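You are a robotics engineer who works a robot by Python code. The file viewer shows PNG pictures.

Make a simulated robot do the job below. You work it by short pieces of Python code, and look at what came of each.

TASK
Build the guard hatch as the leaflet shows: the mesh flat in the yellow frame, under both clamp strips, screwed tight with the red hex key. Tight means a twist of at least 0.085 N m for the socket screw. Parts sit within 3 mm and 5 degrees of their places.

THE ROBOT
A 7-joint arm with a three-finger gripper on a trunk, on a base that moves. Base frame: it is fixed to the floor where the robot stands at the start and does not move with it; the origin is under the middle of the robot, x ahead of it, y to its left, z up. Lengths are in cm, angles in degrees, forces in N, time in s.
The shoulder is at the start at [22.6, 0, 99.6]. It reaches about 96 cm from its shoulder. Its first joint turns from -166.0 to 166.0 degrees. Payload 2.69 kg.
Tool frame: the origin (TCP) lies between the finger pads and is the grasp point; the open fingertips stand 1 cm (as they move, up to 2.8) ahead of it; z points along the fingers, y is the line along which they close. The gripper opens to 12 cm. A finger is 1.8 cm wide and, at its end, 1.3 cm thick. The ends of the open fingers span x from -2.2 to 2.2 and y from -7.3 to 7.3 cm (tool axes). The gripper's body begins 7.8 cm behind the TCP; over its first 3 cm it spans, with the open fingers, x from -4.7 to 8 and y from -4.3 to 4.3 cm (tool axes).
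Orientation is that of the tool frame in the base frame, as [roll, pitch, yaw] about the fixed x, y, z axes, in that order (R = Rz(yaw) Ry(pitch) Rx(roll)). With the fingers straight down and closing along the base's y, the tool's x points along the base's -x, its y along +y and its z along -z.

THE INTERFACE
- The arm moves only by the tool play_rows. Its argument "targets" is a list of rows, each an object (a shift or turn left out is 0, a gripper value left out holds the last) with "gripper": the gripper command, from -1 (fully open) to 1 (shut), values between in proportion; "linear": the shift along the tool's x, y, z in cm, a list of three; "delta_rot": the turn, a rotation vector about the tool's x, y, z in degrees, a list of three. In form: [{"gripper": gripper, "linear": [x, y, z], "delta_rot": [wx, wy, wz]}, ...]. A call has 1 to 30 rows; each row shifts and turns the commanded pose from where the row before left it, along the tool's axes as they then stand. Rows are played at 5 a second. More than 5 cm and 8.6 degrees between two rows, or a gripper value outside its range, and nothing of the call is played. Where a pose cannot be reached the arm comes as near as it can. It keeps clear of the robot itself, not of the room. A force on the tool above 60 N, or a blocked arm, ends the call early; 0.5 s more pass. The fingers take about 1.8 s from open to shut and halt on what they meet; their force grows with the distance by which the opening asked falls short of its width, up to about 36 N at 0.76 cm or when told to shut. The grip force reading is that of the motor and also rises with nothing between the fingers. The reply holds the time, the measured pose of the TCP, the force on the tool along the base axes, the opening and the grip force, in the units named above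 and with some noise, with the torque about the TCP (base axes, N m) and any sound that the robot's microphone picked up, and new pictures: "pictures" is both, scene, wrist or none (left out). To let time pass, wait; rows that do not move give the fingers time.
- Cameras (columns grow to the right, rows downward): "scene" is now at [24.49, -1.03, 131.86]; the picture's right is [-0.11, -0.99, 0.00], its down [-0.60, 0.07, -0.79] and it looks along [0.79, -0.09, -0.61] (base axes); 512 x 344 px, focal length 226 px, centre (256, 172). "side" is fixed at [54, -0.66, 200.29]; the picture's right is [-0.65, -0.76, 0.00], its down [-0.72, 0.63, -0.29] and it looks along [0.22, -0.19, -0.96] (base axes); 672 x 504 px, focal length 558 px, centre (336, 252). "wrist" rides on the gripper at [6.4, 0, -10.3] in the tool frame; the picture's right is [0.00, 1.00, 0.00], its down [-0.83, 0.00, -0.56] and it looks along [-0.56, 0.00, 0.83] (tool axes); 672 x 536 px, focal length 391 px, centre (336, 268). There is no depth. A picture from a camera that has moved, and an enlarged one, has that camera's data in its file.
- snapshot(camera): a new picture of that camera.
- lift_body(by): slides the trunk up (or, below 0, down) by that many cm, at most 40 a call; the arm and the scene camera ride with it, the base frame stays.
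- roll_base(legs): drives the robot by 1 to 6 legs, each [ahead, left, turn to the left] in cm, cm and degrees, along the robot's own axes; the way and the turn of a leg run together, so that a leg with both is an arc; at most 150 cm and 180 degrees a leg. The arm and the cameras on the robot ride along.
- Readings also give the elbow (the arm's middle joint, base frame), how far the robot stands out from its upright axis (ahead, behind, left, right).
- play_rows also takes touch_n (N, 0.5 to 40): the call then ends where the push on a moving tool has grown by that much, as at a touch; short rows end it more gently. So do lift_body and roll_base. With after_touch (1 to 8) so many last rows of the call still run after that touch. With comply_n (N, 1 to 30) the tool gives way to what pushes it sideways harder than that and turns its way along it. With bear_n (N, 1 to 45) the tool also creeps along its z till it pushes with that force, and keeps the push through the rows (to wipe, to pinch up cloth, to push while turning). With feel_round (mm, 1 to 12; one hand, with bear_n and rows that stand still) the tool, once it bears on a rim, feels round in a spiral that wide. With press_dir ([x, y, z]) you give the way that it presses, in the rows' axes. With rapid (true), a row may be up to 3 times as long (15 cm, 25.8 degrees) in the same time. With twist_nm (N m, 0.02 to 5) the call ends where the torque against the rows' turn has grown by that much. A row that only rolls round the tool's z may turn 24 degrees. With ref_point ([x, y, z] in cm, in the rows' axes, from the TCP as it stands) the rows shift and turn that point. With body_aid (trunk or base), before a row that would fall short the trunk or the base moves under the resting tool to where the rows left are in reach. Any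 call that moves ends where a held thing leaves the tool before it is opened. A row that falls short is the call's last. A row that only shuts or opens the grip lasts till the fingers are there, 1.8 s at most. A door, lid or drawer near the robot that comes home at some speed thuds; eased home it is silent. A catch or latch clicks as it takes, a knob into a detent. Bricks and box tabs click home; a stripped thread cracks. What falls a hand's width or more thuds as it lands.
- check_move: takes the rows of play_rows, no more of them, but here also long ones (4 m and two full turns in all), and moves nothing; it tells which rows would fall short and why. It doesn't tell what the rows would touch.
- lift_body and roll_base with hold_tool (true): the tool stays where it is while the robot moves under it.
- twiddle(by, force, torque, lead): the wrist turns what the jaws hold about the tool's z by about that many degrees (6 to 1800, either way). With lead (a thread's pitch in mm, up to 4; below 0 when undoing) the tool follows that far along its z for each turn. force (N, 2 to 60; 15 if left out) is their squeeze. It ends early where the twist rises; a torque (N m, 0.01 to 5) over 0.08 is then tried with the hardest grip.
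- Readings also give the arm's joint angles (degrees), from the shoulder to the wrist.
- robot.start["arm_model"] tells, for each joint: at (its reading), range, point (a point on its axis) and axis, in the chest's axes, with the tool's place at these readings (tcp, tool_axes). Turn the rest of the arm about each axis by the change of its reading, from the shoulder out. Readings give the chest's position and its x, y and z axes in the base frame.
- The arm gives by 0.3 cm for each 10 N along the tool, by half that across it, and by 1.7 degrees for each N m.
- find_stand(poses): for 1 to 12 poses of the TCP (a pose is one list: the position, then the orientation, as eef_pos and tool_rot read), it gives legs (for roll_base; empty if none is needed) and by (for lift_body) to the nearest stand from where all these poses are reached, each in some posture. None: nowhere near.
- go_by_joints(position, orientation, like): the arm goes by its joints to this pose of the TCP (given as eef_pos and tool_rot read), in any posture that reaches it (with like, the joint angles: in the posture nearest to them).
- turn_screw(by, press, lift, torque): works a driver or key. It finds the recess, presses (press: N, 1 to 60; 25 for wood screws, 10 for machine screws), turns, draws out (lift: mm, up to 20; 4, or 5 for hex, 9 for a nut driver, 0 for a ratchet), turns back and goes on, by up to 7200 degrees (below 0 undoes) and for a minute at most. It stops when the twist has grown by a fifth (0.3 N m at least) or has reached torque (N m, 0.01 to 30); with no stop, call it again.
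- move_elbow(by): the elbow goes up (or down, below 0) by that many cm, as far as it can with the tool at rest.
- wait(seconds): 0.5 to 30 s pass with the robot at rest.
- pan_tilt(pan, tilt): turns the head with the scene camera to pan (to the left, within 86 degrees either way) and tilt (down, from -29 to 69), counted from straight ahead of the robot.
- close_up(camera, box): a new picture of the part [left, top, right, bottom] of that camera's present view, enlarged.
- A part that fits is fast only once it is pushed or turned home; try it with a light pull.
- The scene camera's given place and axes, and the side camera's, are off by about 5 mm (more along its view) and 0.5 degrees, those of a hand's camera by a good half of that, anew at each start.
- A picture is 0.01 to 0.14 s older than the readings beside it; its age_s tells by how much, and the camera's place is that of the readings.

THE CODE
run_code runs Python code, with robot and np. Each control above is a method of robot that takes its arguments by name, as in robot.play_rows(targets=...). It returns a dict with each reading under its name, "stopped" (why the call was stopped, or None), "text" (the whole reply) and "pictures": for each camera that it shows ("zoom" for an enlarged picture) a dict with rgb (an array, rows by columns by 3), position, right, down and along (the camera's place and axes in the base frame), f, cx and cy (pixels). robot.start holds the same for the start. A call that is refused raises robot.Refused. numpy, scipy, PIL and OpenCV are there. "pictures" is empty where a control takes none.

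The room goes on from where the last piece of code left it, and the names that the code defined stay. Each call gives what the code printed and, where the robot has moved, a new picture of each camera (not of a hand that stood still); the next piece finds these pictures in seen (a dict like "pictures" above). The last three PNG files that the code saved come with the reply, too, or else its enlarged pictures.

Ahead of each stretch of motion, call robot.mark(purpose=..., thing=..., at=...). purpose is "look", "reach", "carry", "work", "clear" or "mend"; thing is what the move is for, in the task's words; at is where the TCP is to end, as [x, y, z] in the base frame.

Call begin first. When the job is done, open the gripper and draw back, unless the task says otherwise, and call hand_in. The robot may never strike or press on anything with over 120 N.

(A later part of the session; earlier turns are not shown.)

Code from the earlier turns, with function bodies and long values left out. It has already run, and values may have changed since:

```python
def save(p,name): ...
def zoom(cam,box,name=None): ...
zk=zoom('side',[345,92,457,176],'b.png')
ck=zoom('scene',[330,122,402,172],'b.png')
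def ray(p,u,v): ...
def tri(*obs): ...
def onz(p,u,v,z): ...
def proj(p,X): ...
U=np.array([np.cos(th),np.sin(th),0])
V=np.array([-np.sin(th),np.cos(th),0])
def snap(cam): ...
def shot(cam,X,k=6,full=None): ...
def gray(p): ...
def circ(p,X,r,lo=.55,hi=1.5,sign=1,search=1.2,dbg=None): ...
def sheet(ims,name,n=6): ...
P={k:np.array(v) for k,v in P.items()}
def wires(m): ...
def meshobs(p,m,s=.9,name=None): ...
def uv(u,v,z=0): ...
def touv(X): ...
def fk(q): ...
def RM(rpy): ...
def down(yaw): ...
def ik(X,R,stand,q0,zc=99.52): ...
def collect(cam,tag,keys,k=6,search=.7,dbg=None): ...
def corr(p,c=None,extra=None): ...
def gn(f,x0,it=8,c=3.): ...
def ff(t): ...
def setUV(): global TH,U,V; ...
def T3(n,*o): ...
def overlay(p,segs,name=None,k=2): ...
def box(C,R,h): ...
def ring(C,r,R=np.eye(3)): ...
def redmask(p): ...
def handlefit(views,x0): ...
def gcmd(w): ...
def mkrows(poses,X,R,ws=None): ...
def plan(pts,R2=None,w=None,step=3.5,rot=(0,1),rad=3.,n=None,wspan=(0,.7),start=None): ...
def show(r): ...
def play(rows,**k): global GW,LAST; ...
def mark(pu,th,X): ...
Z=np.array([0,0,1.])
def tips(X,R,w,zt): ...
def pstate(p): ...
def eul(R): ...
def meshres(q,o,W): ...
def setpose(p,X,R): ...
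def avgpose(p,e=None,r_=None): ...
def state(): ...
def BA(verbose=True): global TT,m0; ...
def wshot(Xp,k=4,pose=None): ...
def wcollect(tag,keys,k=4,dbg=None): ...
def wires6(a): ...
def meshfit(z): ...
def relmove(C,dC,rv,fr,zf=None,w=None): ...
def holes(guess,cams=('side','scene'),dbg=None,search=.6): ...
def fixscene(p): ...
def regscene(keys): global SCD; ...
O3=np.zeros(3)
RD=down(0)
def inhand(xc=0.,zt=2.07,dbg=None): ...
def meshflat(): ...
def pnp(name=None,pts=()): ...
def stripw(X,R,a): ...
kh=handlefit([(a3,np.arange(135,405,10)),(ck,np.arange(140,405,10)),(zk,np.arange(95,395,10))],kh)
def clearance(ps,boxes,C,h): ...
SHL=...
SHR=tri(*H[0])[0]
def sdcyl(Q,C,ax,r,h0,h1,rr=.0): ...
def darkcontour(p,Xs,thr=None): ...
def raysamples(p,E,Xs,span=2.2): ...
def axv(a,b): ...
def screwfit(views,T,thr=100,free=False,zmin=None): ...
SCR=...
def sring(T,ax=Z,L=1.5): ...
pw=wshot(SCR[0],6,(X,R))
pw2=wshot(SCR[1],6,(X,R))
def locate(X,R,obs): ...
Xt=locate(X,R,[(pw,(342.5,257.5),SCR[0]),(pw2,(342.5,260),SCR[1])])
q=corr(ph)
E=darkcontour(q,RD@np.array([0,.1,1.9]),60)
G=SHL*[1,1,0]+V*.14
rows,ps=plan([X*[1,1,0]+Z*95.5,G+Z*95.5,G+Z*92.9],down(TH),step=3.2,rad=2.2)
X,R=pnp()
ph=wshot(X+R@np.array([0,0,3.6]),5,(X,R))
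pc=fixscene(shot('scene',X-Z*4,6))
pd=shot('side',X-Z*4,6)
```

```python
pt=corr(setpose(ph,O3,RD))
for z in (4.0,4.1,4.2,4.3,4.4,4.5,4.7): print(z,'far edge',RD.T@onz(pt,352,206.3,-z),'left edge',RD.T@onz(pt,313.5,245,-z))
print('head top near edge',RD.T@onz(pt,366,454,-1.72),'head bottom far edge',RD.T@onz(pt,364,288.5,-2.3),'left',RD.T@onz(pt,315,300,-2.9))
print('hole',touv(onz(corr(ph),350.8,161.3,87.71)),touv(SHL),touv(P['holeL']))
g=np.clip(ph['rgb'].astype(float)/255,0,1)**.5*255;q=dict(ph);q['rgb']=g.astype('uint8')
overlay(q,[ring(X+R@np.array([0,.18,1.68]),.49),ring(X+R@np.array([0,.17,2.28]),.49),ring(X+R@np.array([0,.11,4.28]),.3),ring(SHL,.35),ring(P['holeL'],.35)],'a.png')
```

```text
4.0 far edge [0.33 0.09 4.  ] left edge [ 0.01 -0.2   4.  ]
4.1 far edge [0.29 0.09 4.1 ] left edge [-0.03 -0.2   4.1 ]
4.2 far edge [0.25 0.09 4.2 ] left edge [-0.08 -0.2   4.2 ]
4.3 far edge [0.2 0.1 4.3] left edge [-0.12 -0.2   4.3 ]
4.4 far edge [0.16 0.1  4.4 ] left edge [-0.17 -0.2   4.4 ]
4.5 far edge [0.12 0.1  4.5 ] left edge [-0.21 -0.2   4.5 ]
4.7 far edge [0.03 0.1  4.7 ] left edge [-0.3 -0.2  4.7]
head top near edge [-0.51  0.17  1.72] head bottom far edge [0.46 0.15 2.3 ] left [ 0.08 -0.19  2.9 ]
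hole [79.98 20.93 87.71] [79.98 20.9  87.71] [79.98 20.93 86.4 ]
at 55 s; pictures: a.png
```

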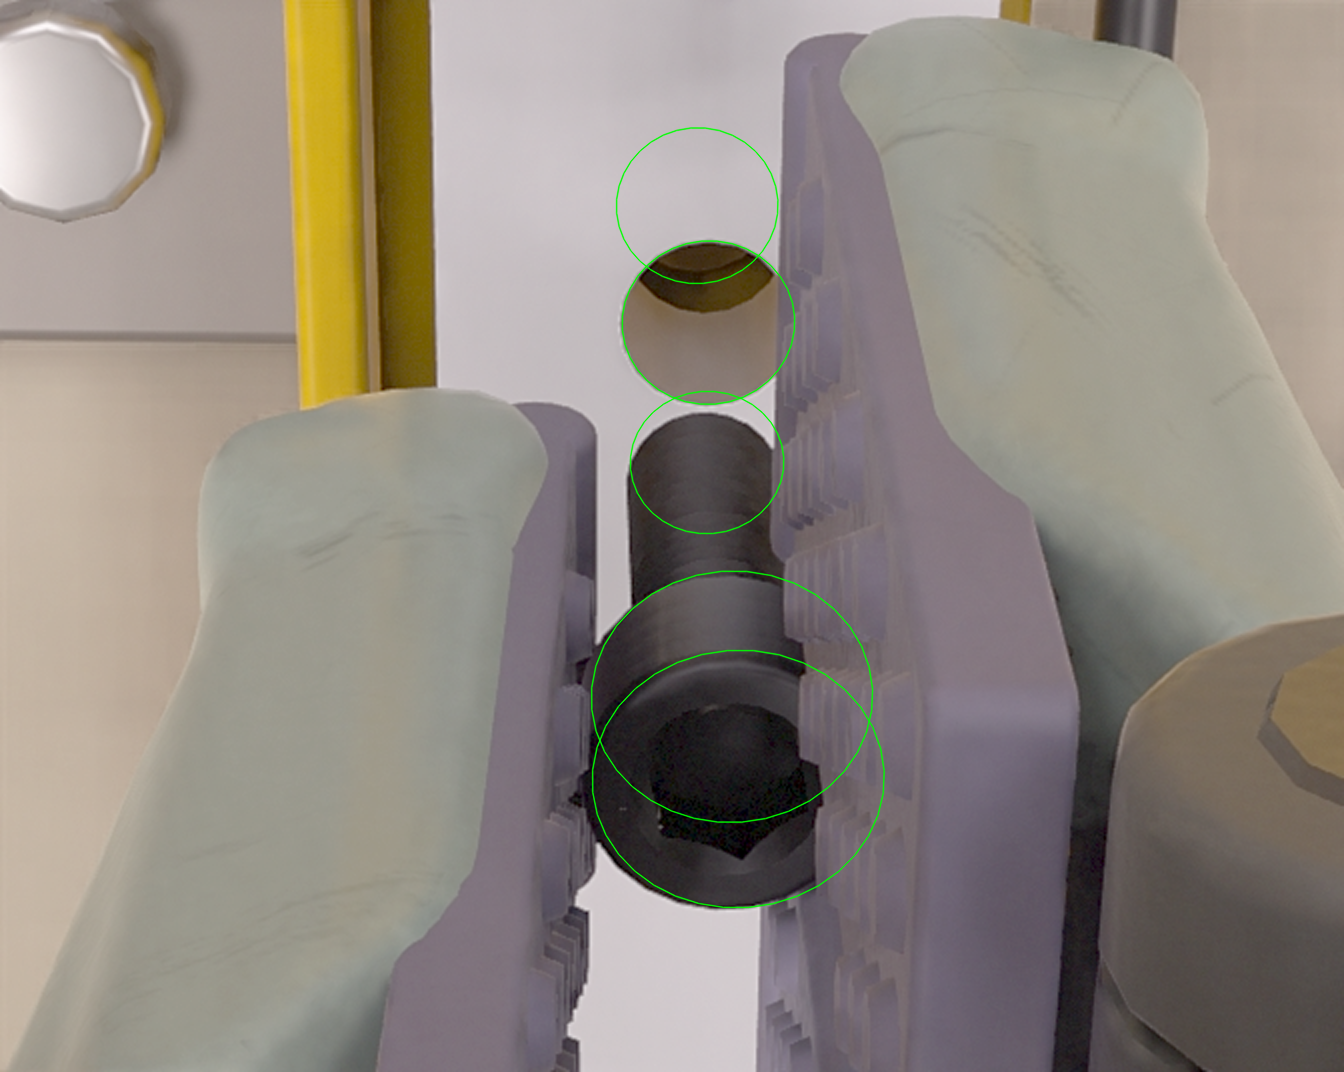

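```python
tipT=np.array([-.03,.095,4.3]);C=X+R@tipT;TG=(SHL+P['holeL'])/2*[1,1,0]
r=play(relmove(C,TG+Z*87.9-C,-U*1.6-V*.1,[.4,.85,1],[.25,.7,1]))
X,R=pnp();C=X+R@tipT;print('tip',touv(C)-touv(TG),eul(R))
ph=wshot(X+R@np.array([0,0,3.6]),5,(X,R));save(ph,'a.png')
if np.linalg.norm((C-TG)[:2])<.12:
    r=play(relmove(C,TG+Z*86.3-C,O3,[1]*7,[.08,.2,.38,.58,.76,.9,1]),touch_n=3)
    X,R=pnp();C=X+R@tipT;print('tip',touv(C)-touv(TG),eul(R))
    ph=wshot(X+R@np.array([0,0,3.6]),5,(X,R));save(ph,'b.png')
```

```text
t 55.6 uvz [80.07 21.1  92.25] rot [178.5, -0.3, -15.3] F [ 0.05 -0.19  0.2 ] T [0.03 0.02 0.01] w 0.66 gf 11.6 stop None
  joint angles: [-99.8, 104.5, 73.3, 116.8, 68.0, 97.1, -17.7] | joints allow a turn about the tool's z of: [190.0, -50.0]
pnp 24 [ 0.01 -0.05 -0.09] [-0.06  0.06  0.03] 0.0014579455586751777
tip [ 0.08 -0.   87.88] [178.48  -0.25 -15.22]
t 57.5 uvz [80.12 21.15 90.56] rot [178.5, -0.2, -15.3] F [-2.07 -1.51 -0.6 ] T [-0.01  0.04  0.02] w 0.66 gf 11.3 stop None
  joint angles: [-99.9, 103.4, 74.9, 117.9, 69.6, 95.9, -17.9] | joints allow a turn about the tool's z of: [190.0, -60.0]
pnp 22 [-0.03 -0.08  0.04] [0.02 0.06 0.04] 0.0021751622521830605
tip [ 0.04  0.02 86.3 ] [178.5   -0.21 -15.22]
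at 57 s; pictures: scene, wrist, side, a.png, b.png
```

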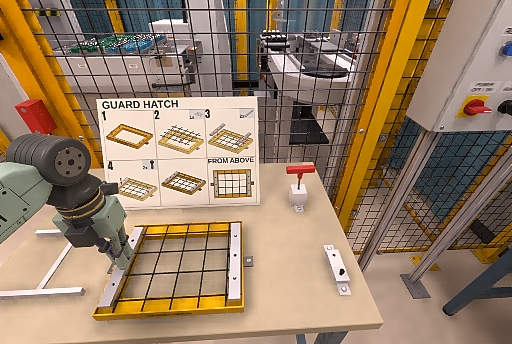

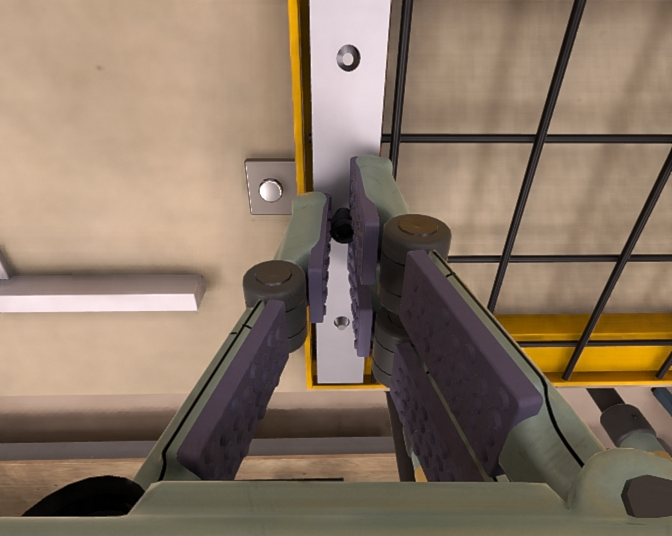

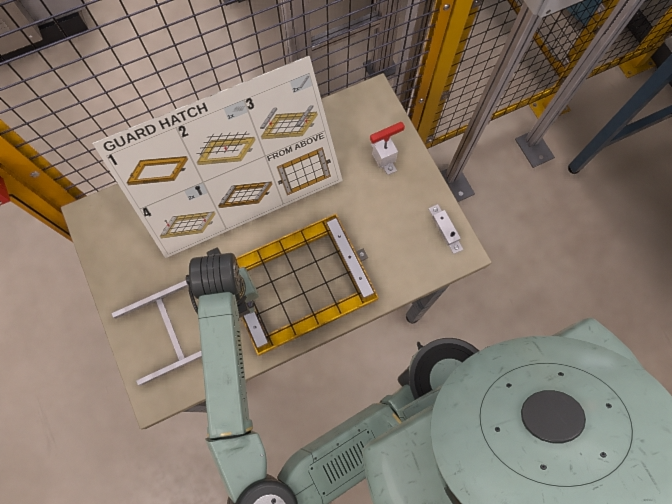

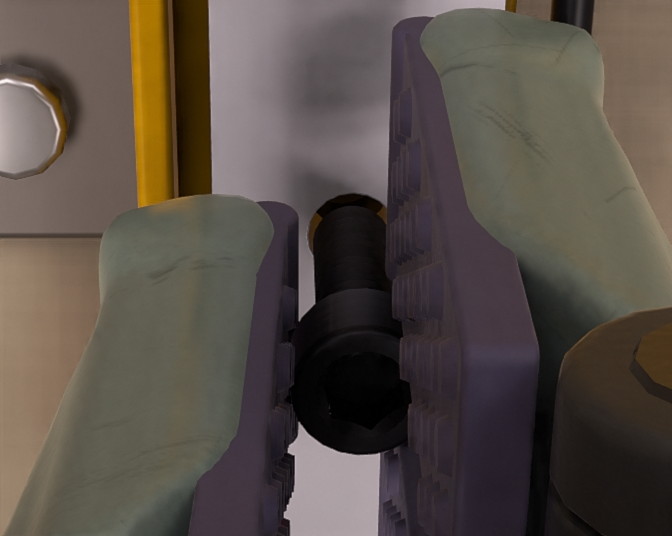

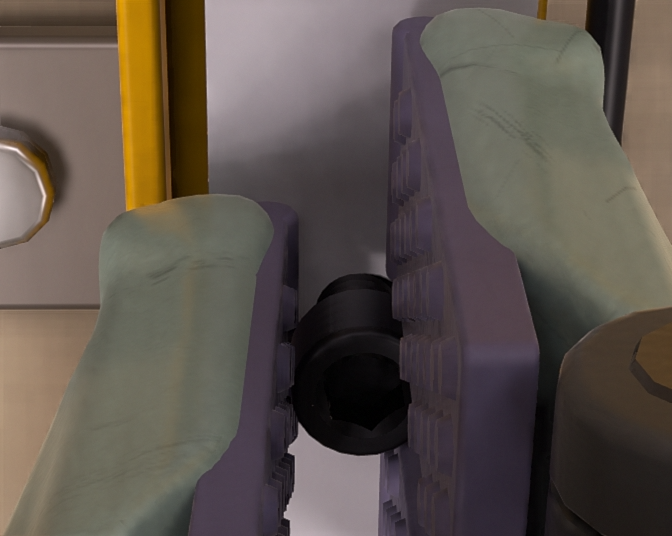

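```python
mark('clear','socket screw',X+Z*4)
r=play([{'gripper':gcmd(2.2)}])
X,R=pnp();ph=wshot(TG+Z*88.7,6,(X,R));overlay(ph,sring(TG+Z*88.9,L=1.19),'a.png')
a1=fixscene(shot('scene',uv(77.4,-24.9,87),6));a2=shot('side',uv(77.4,-24.9,87),6)
SCR[1]=screwfit([corr(a1),corr(a2)],SCR[1],free=True)
```

```text
t 58.2 uvz [80.13 21.16 90.57] rot [178.5, -0.2, -15.3] F [0.79 0.53 0.4 ] T [ 0.   -0.01 -0.01] w 2.22 gf 0.2 stop None
  mean force: [-0.28, -0.46, 0.2] | joint angles: [-99.9, 103.4, 74.9, 117.9, 69.6, 95.9, -17.9] | joints allow a turn about the tool's z of: [190.0, -60.0]
pnp 20 [-0.03 -0.08  0.04] [-0.01  0.09  0.04] 0.0018125511042534903
screw [ 75.29 -24.98  87.76   0.47   0.71] 171 0.006934253180800293
at 58 s; pictures: scene, wrist, side, a.png
```

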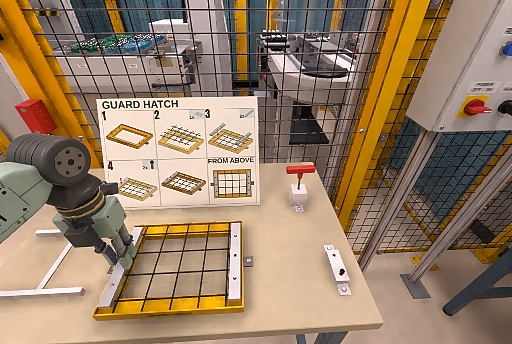

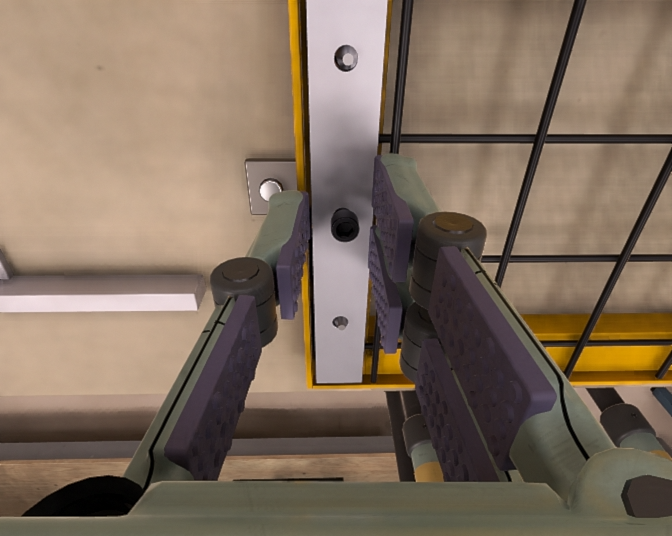

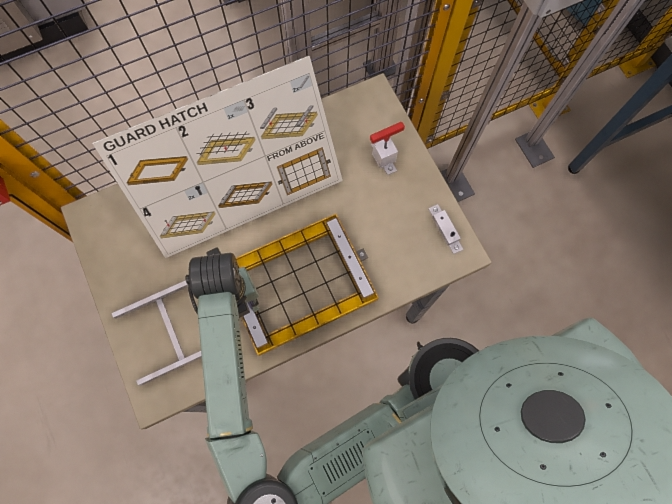

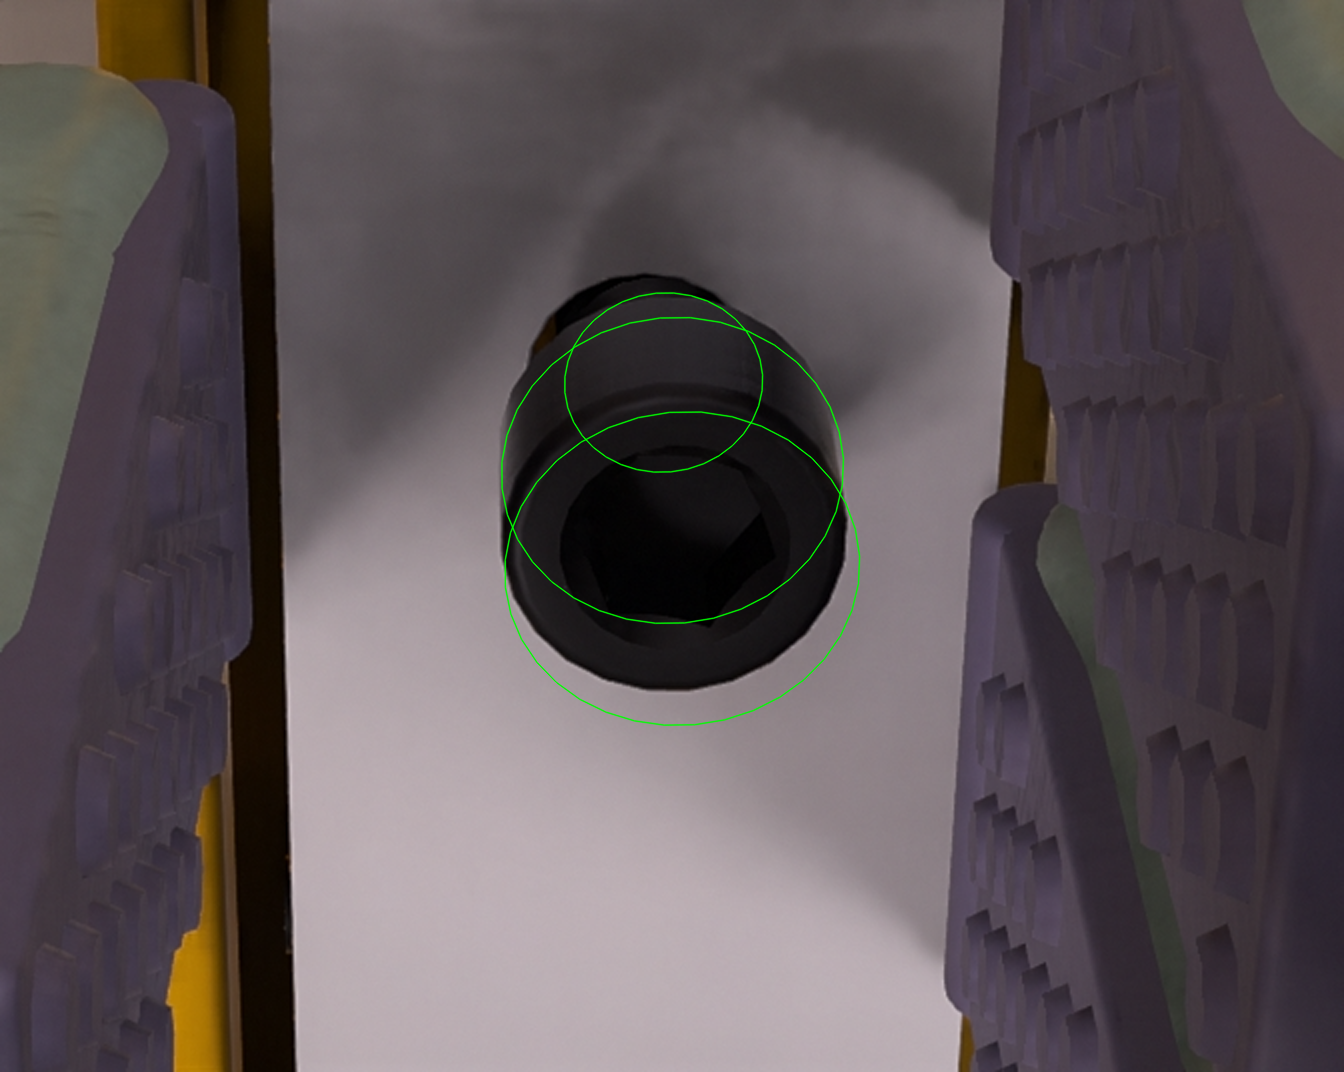

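```python
SCR[1]=uv(75.27,-24.96,87.85);SB_=SCR[1]*[1,1,0]+V*.17
rows,ps=plan([X*[1,1,0]+Z*95,SB_+Z*95,SB_+Z*91.2],down(TH),step=3.4,rad=2.2,start=(X,R))
mark('reach','socket screw',SB_+Z*89.55)
r=play(rows)
X,R=state();print(touv(X),eul(R))
pw=wshot(SCR[1],6,(X,R));overlay(pw,sring(SCR[1],L=1.28),'a.png')
```

```text
t 62.7 uvz [ 75.38 -24.77  91.27] rot [180.0, 0.1, -15.1] F [ 0.34 -0.84 -0.2 ] T [-0.02 -0.01 -0.02] w 2.22 gf 0.0 stop None
  joint angles: [-31.7, 109.6, 70.4, 132.0, 62.4, 90.5, -101.0] | joints allow a turn about the tool's z of: [280.0, -80.0]
[ 75.32 -24.78  91.23] [179.93   0.09 -15.13]
at 63 s; pictures: scene, wrist, side, a.png
```

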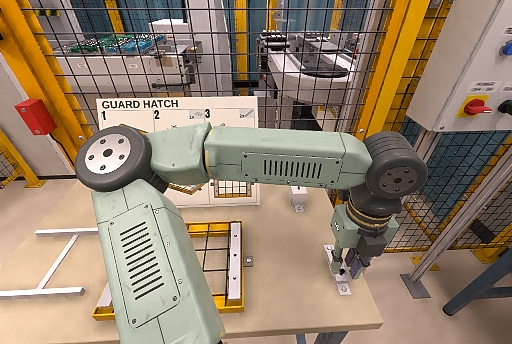

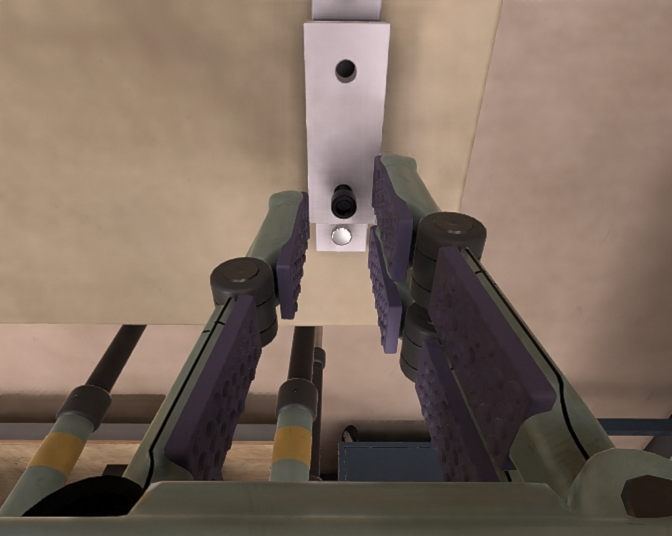

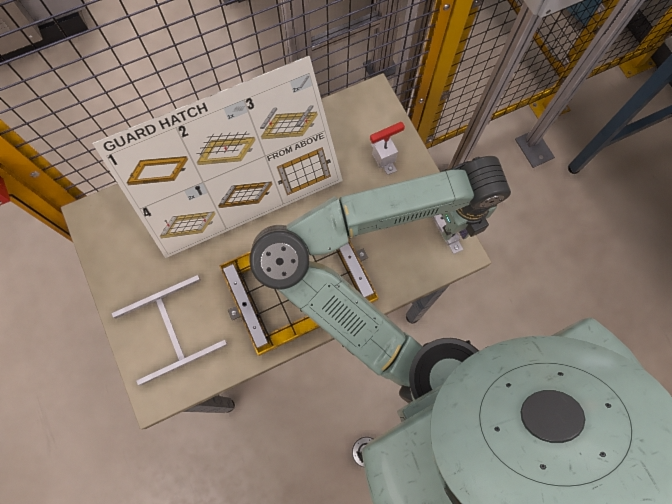

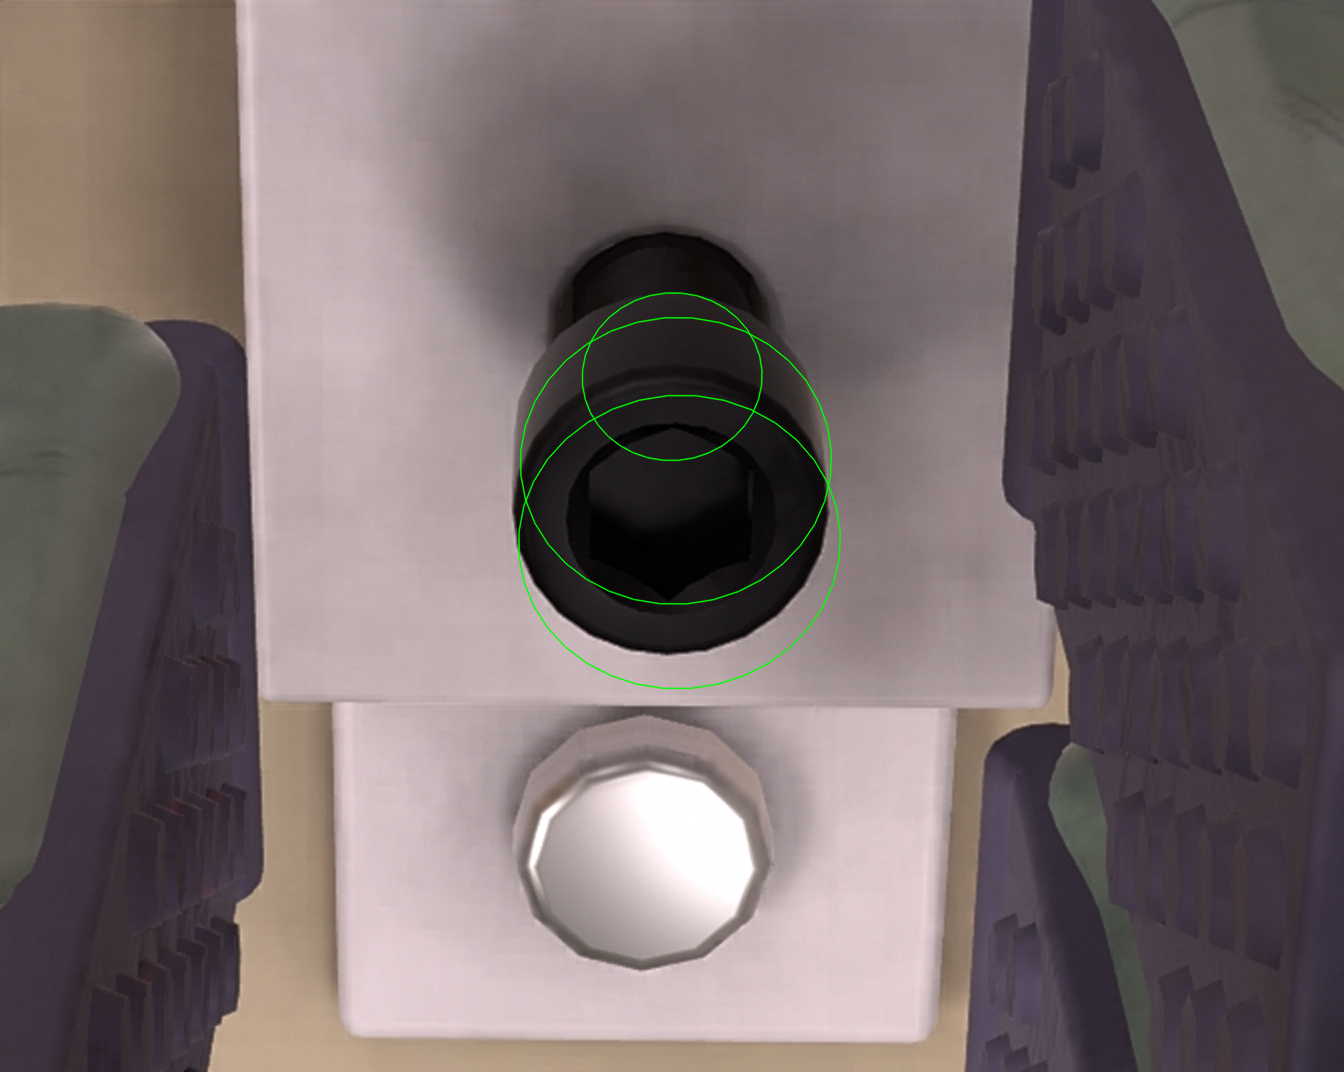

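```python
Xt=locate(X,R,[(pw,(335.5,258),SCR[1])]);print(touv(Xt))
G=SCR[1]+V*.17+U*.01+Z*1.68
r=play(relmove(X,G-Xt,-V*.05,[.8,1,1],[.3,.75,1]),touch_n=5)
ph=wshot(RD@np.array([0,0,2.]),5,(O3,RD));q=corr(ph);E=darkcontour(q,RD@np.array([0,.17,1.9]),60);e=(E.max(0)-proj(q,np.array(ring(RD@np.array([0,.17,1.68]),.48))).max(0))/147;print('head off',e)
assert not r['stopped'] and np.abs(e).max()<.11
r=play([{'gripper':gcmd(.4)}])
assert .55<r['gripper_width']<.9
X,R=state();G=SHR*[1,1,0]+V*.17
rows,ps=plan([X*[1,1,0]+Z*95,G+Z*95,G+Z*92.5],down(TH),step=2.8,rad=2.0)
mark('carry','socket screw',G+Z*90.6)
r=play(rows)
X,R=pnp();print(touv(X),eul(R))
ph=wshot(X+R@np.array([0,0,3.6]),5,(X,R));save(ph,'a.png')
pc=fixscene(shot('scene',X-Z*4,6));save(pc,'b.png')
```

```text
locate [-0.08 -0.03  0.03] [ 0.03  0.11 -1.05 -0.06  0.43]
[ 75.24 -24.81  91.26]
t 63.7 uvz [ 75.31 -24.78  89.54] rot [180.0, 0.1, -15.0] F [-0.55  0.88  0.  ] T [ 0.   -0.01  0.  ] w 2.22 gf 0.0 stop None
  joint angles: [-31.6, 108.8, 72.7, 133.3, 64.5, 88.9, -101.4] | joints allow a turn about the tool's z of: [280.0, -70.0]
head off [-0.   -0.07]
t 64.9 uvz [ 75.31 -24.78  89.56] rot [179.8, 0.0, -15.3] F [0.26 0.18 0.1 ] T [-0.02 -0.06  0.  ] w 0.7 gf 22.2 stop None
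  mean force: [-0.27, -0.02, -0.04] | joint angles: [-31.6, 108.9, 72.6, 133.4, 64.7, 88.9, -101.3] | joints allow a turn about the tool's z of: [280.0, -70.0]
t 67.9 uvz [79.88 -2.8  92.59] rot [-180.0, -0.2, -15.4] F [0.25 0.59 0.  ] T [-0.02  0.04  0.  ] w 0.56 gf 30.7 stop None
  joint angles: [-72.1, 102.9, 64.5, 134.0, 62.9, 98.5, -63.7] | joints allow a turn about the tool's z of: [240.0, -60.0]
pnp 25 [ 0.02  0.05 -0.09] [0.07 0.08 0.05] 0.0022740662499200976
[79.99 -2.74 92.43] [-179.95   -0.08  -15.32]
at 68 s; pictures: scene, wrist, side, a.png, b.png
```

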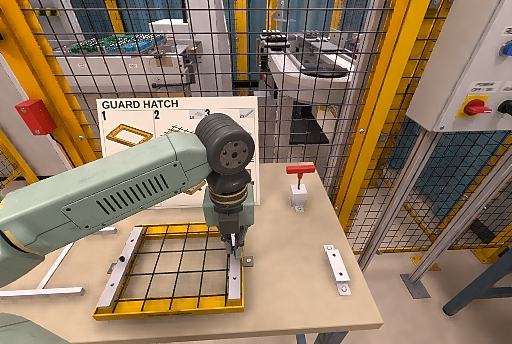

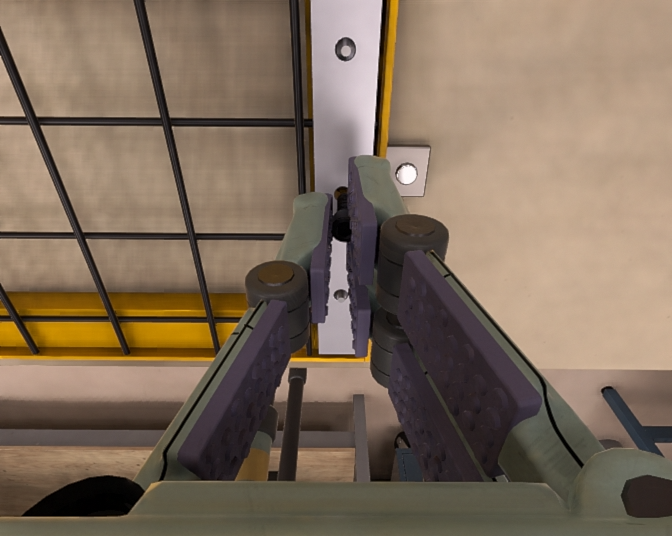

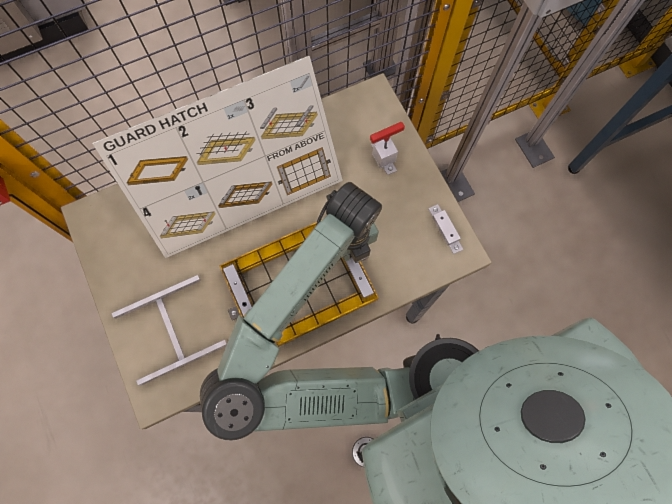

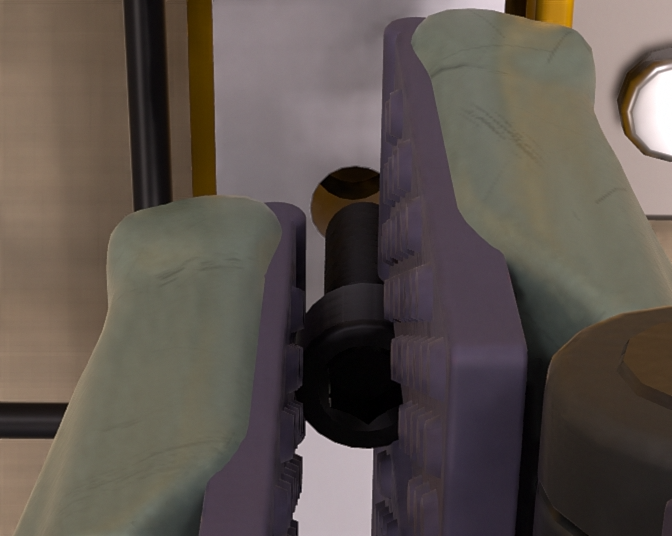

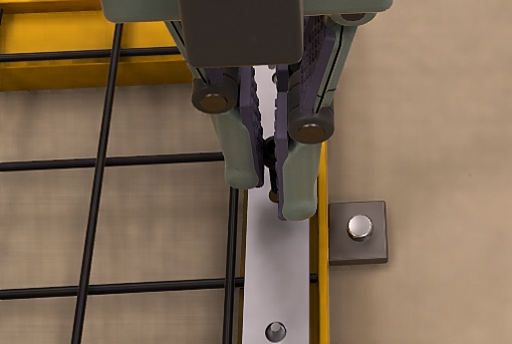

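```python
pt=corr(setpose(ph,O3,RD));g=gray(ph)
def edge_u(g,v,a,b):
    d=-np.diff(g[v-2:v+3,a:b].mean(0));d=np.clip(d-.4*d.max(),0,None);return (d*(np.arange(a,b-1)+1)).sum()/d.sum()
e1,e2=edge_u(g,245,315,335),edge_u(g,285,315,335);print(e1,e2)
l1,l2=RD.T@onz(pt,e1,245,-4.1),RD.T@onz(pt,e2,285,-3.3);fe=RD.T@onz(pt,362,203,-4.17)
print('left',l1,l2,'far',fe,'head near',RD.T@onz(pt,372,447.5,-1.74),'head far',RD.T@onz(pt,370,283.5,-2.32))
print('hole left edge',touv(onz(corr(ph),310.5,206,87.71)),'far edge',touv(onz(corr(ph),353,166.5,87.71)),touv(SHR))
tipT=np.array([fe[0]-.29,l1[1]+.3,4.32]);C=X+R@tipT;TG=(SHR+P['holeR'])/2*[1,1,0];print('tip',touv(C)-touv(TG))
lean=np.degrees((l2[1]-l1[1])/.8);print('lean',lean)
assert np.linalg.norm((C-TG)[:2])<.15 and abs(lean)<2.5
r=play(relmove(C,TG+Z*86.3-C,-U*np.clip(lean,-1,1),[.8]+[1]*7,[.06,.16,.28,.44,.62,.79,.92,1]),touch_n=4)
X,R=pnp();C=X+R@tipT;print('tip',touv(C)-touv(TG),eul(R))
ph=wshot(X+R@np.array([0,0,3.6]),5,(X,R));save(ph,'a.png')
```

```text
325.1548917467036 324.1343769237534
left [-0.03 -0.11  4.1 ] [ 0.01 -0.12  3.3 ] far [0.29 0.17 4.17] head near [-0.47  0.21  1.74] head far [0.49 0.19 2.32]
hole left edge [80.02 -2.51 87.71] far edge [80.36 -2.84 87.71] [80.   -2.87 87.74]
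tip [ 0.   -0.06 88.11]
lean -0.6314720766616405
t 69.8 uvz [80.06 -2.68 90.76] rot [-179.0, -0.2, -15.4] F [-0.24 -0.27  0.  ] T [-0.01  0.02 -0.03] w 0.56 gf 30.7 stop None
  joint angles: [-72.0, 102.3, 67.0, 135.5, 65.4, 97.3, -64.3] | joints allow a turn about the tool's z of: [240.0, -70.0]
pnp 23 [-0.02 -0.07 -0.07] [-0.11  0.08  0.06] 0.0026665796465934477
tip [ 0.04  0.04 86.37] [-179.16   -0.17  -15.3 ]
at 70 s; pictures: scene, wrist, side, a.png
```

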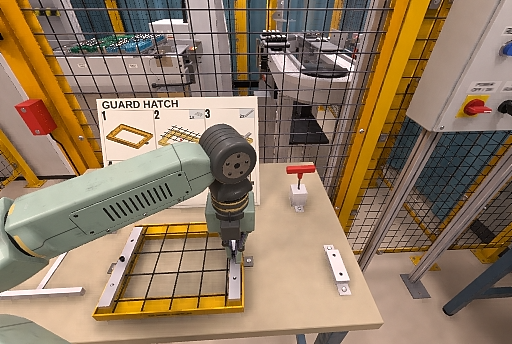

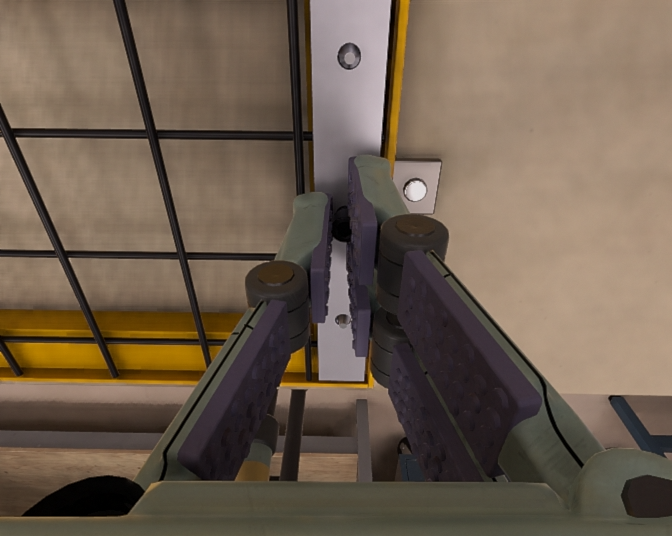

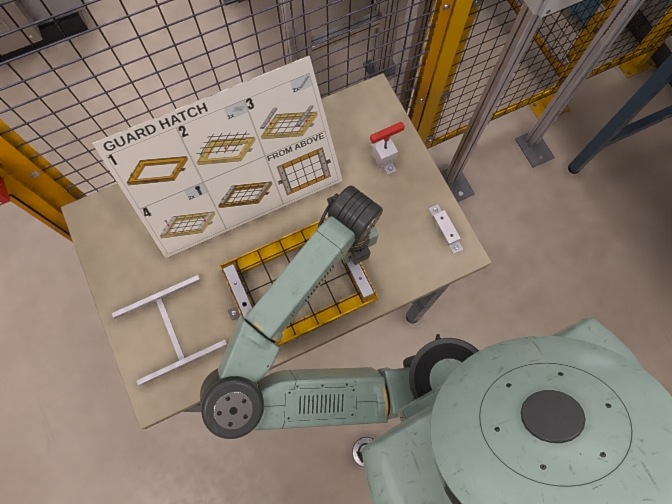

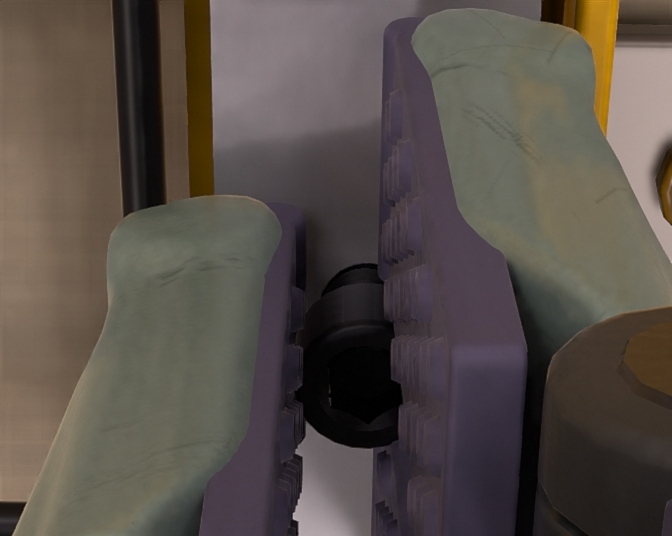

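```python
mark('clear','socket screw',X+Z*4)
r=play([{'gripper':gcmd(2.2)}])
X,R=pnp();ph=wshot(TG+Z*88.7,6,(X,R));overlay(ph,sring(TG+Z*88.75,L=1.04),'a.png')
a3=fixscene(shot('scene',[89.5,-46,93],6));zk2=zoom('side',[345,92,457,176]);zk2['cam']='side'
kh=handlefit([(a3,np.arange(135,405,10)),(zk2,np.arange(95,395,10))],kh)
KH=T3('keyhole',(zk,245,335),(ck,225,178))
overlay(a3,box(uv(*kh[:3]),RM([0,0,TH+kh[3]]),kh[4:7])+[[uv(*kh[:3]),KH],ring(KH,.38)],'b.png')
overlay(zk2,box(uv(*kh[:3]),RM([0,0,TH+kh[3]]),kh[4:7])+[[uv(*kh[:3]),KH],ring(KH,.38)],'c.png')
```

```text
t 70.6 uvz [80.06 -2.72 90.76] rot [-179.0, -0.2, -15.5] F [ 0.71 -0.32  0.3 ] T [-0.01 -0.02  0.01] w 2.18 gf 0.0 stop None
  mean force: [0.19, 0.96, -0.14] | joint angles: [-72.0, 102.3, 67.0, 135.5, 65.4, 97.3, -64.3] | joints allow a turn about the tool's z of: [240.0, -70.0]
pnp 24 [-0.02 -0.08 -0.07] [-0.1   0.08  0.09] 0.0027053666694762946
[ 98.67 -20.24  96.41   0.85   0.78   3.81   0.9    0.41] 0.3908181302541012
keyhole [ 98.45 -20.47  89.78] [0. 0.]
at 71 s; pictures: scene, wrist, side, a.png, b.png, c.png
```

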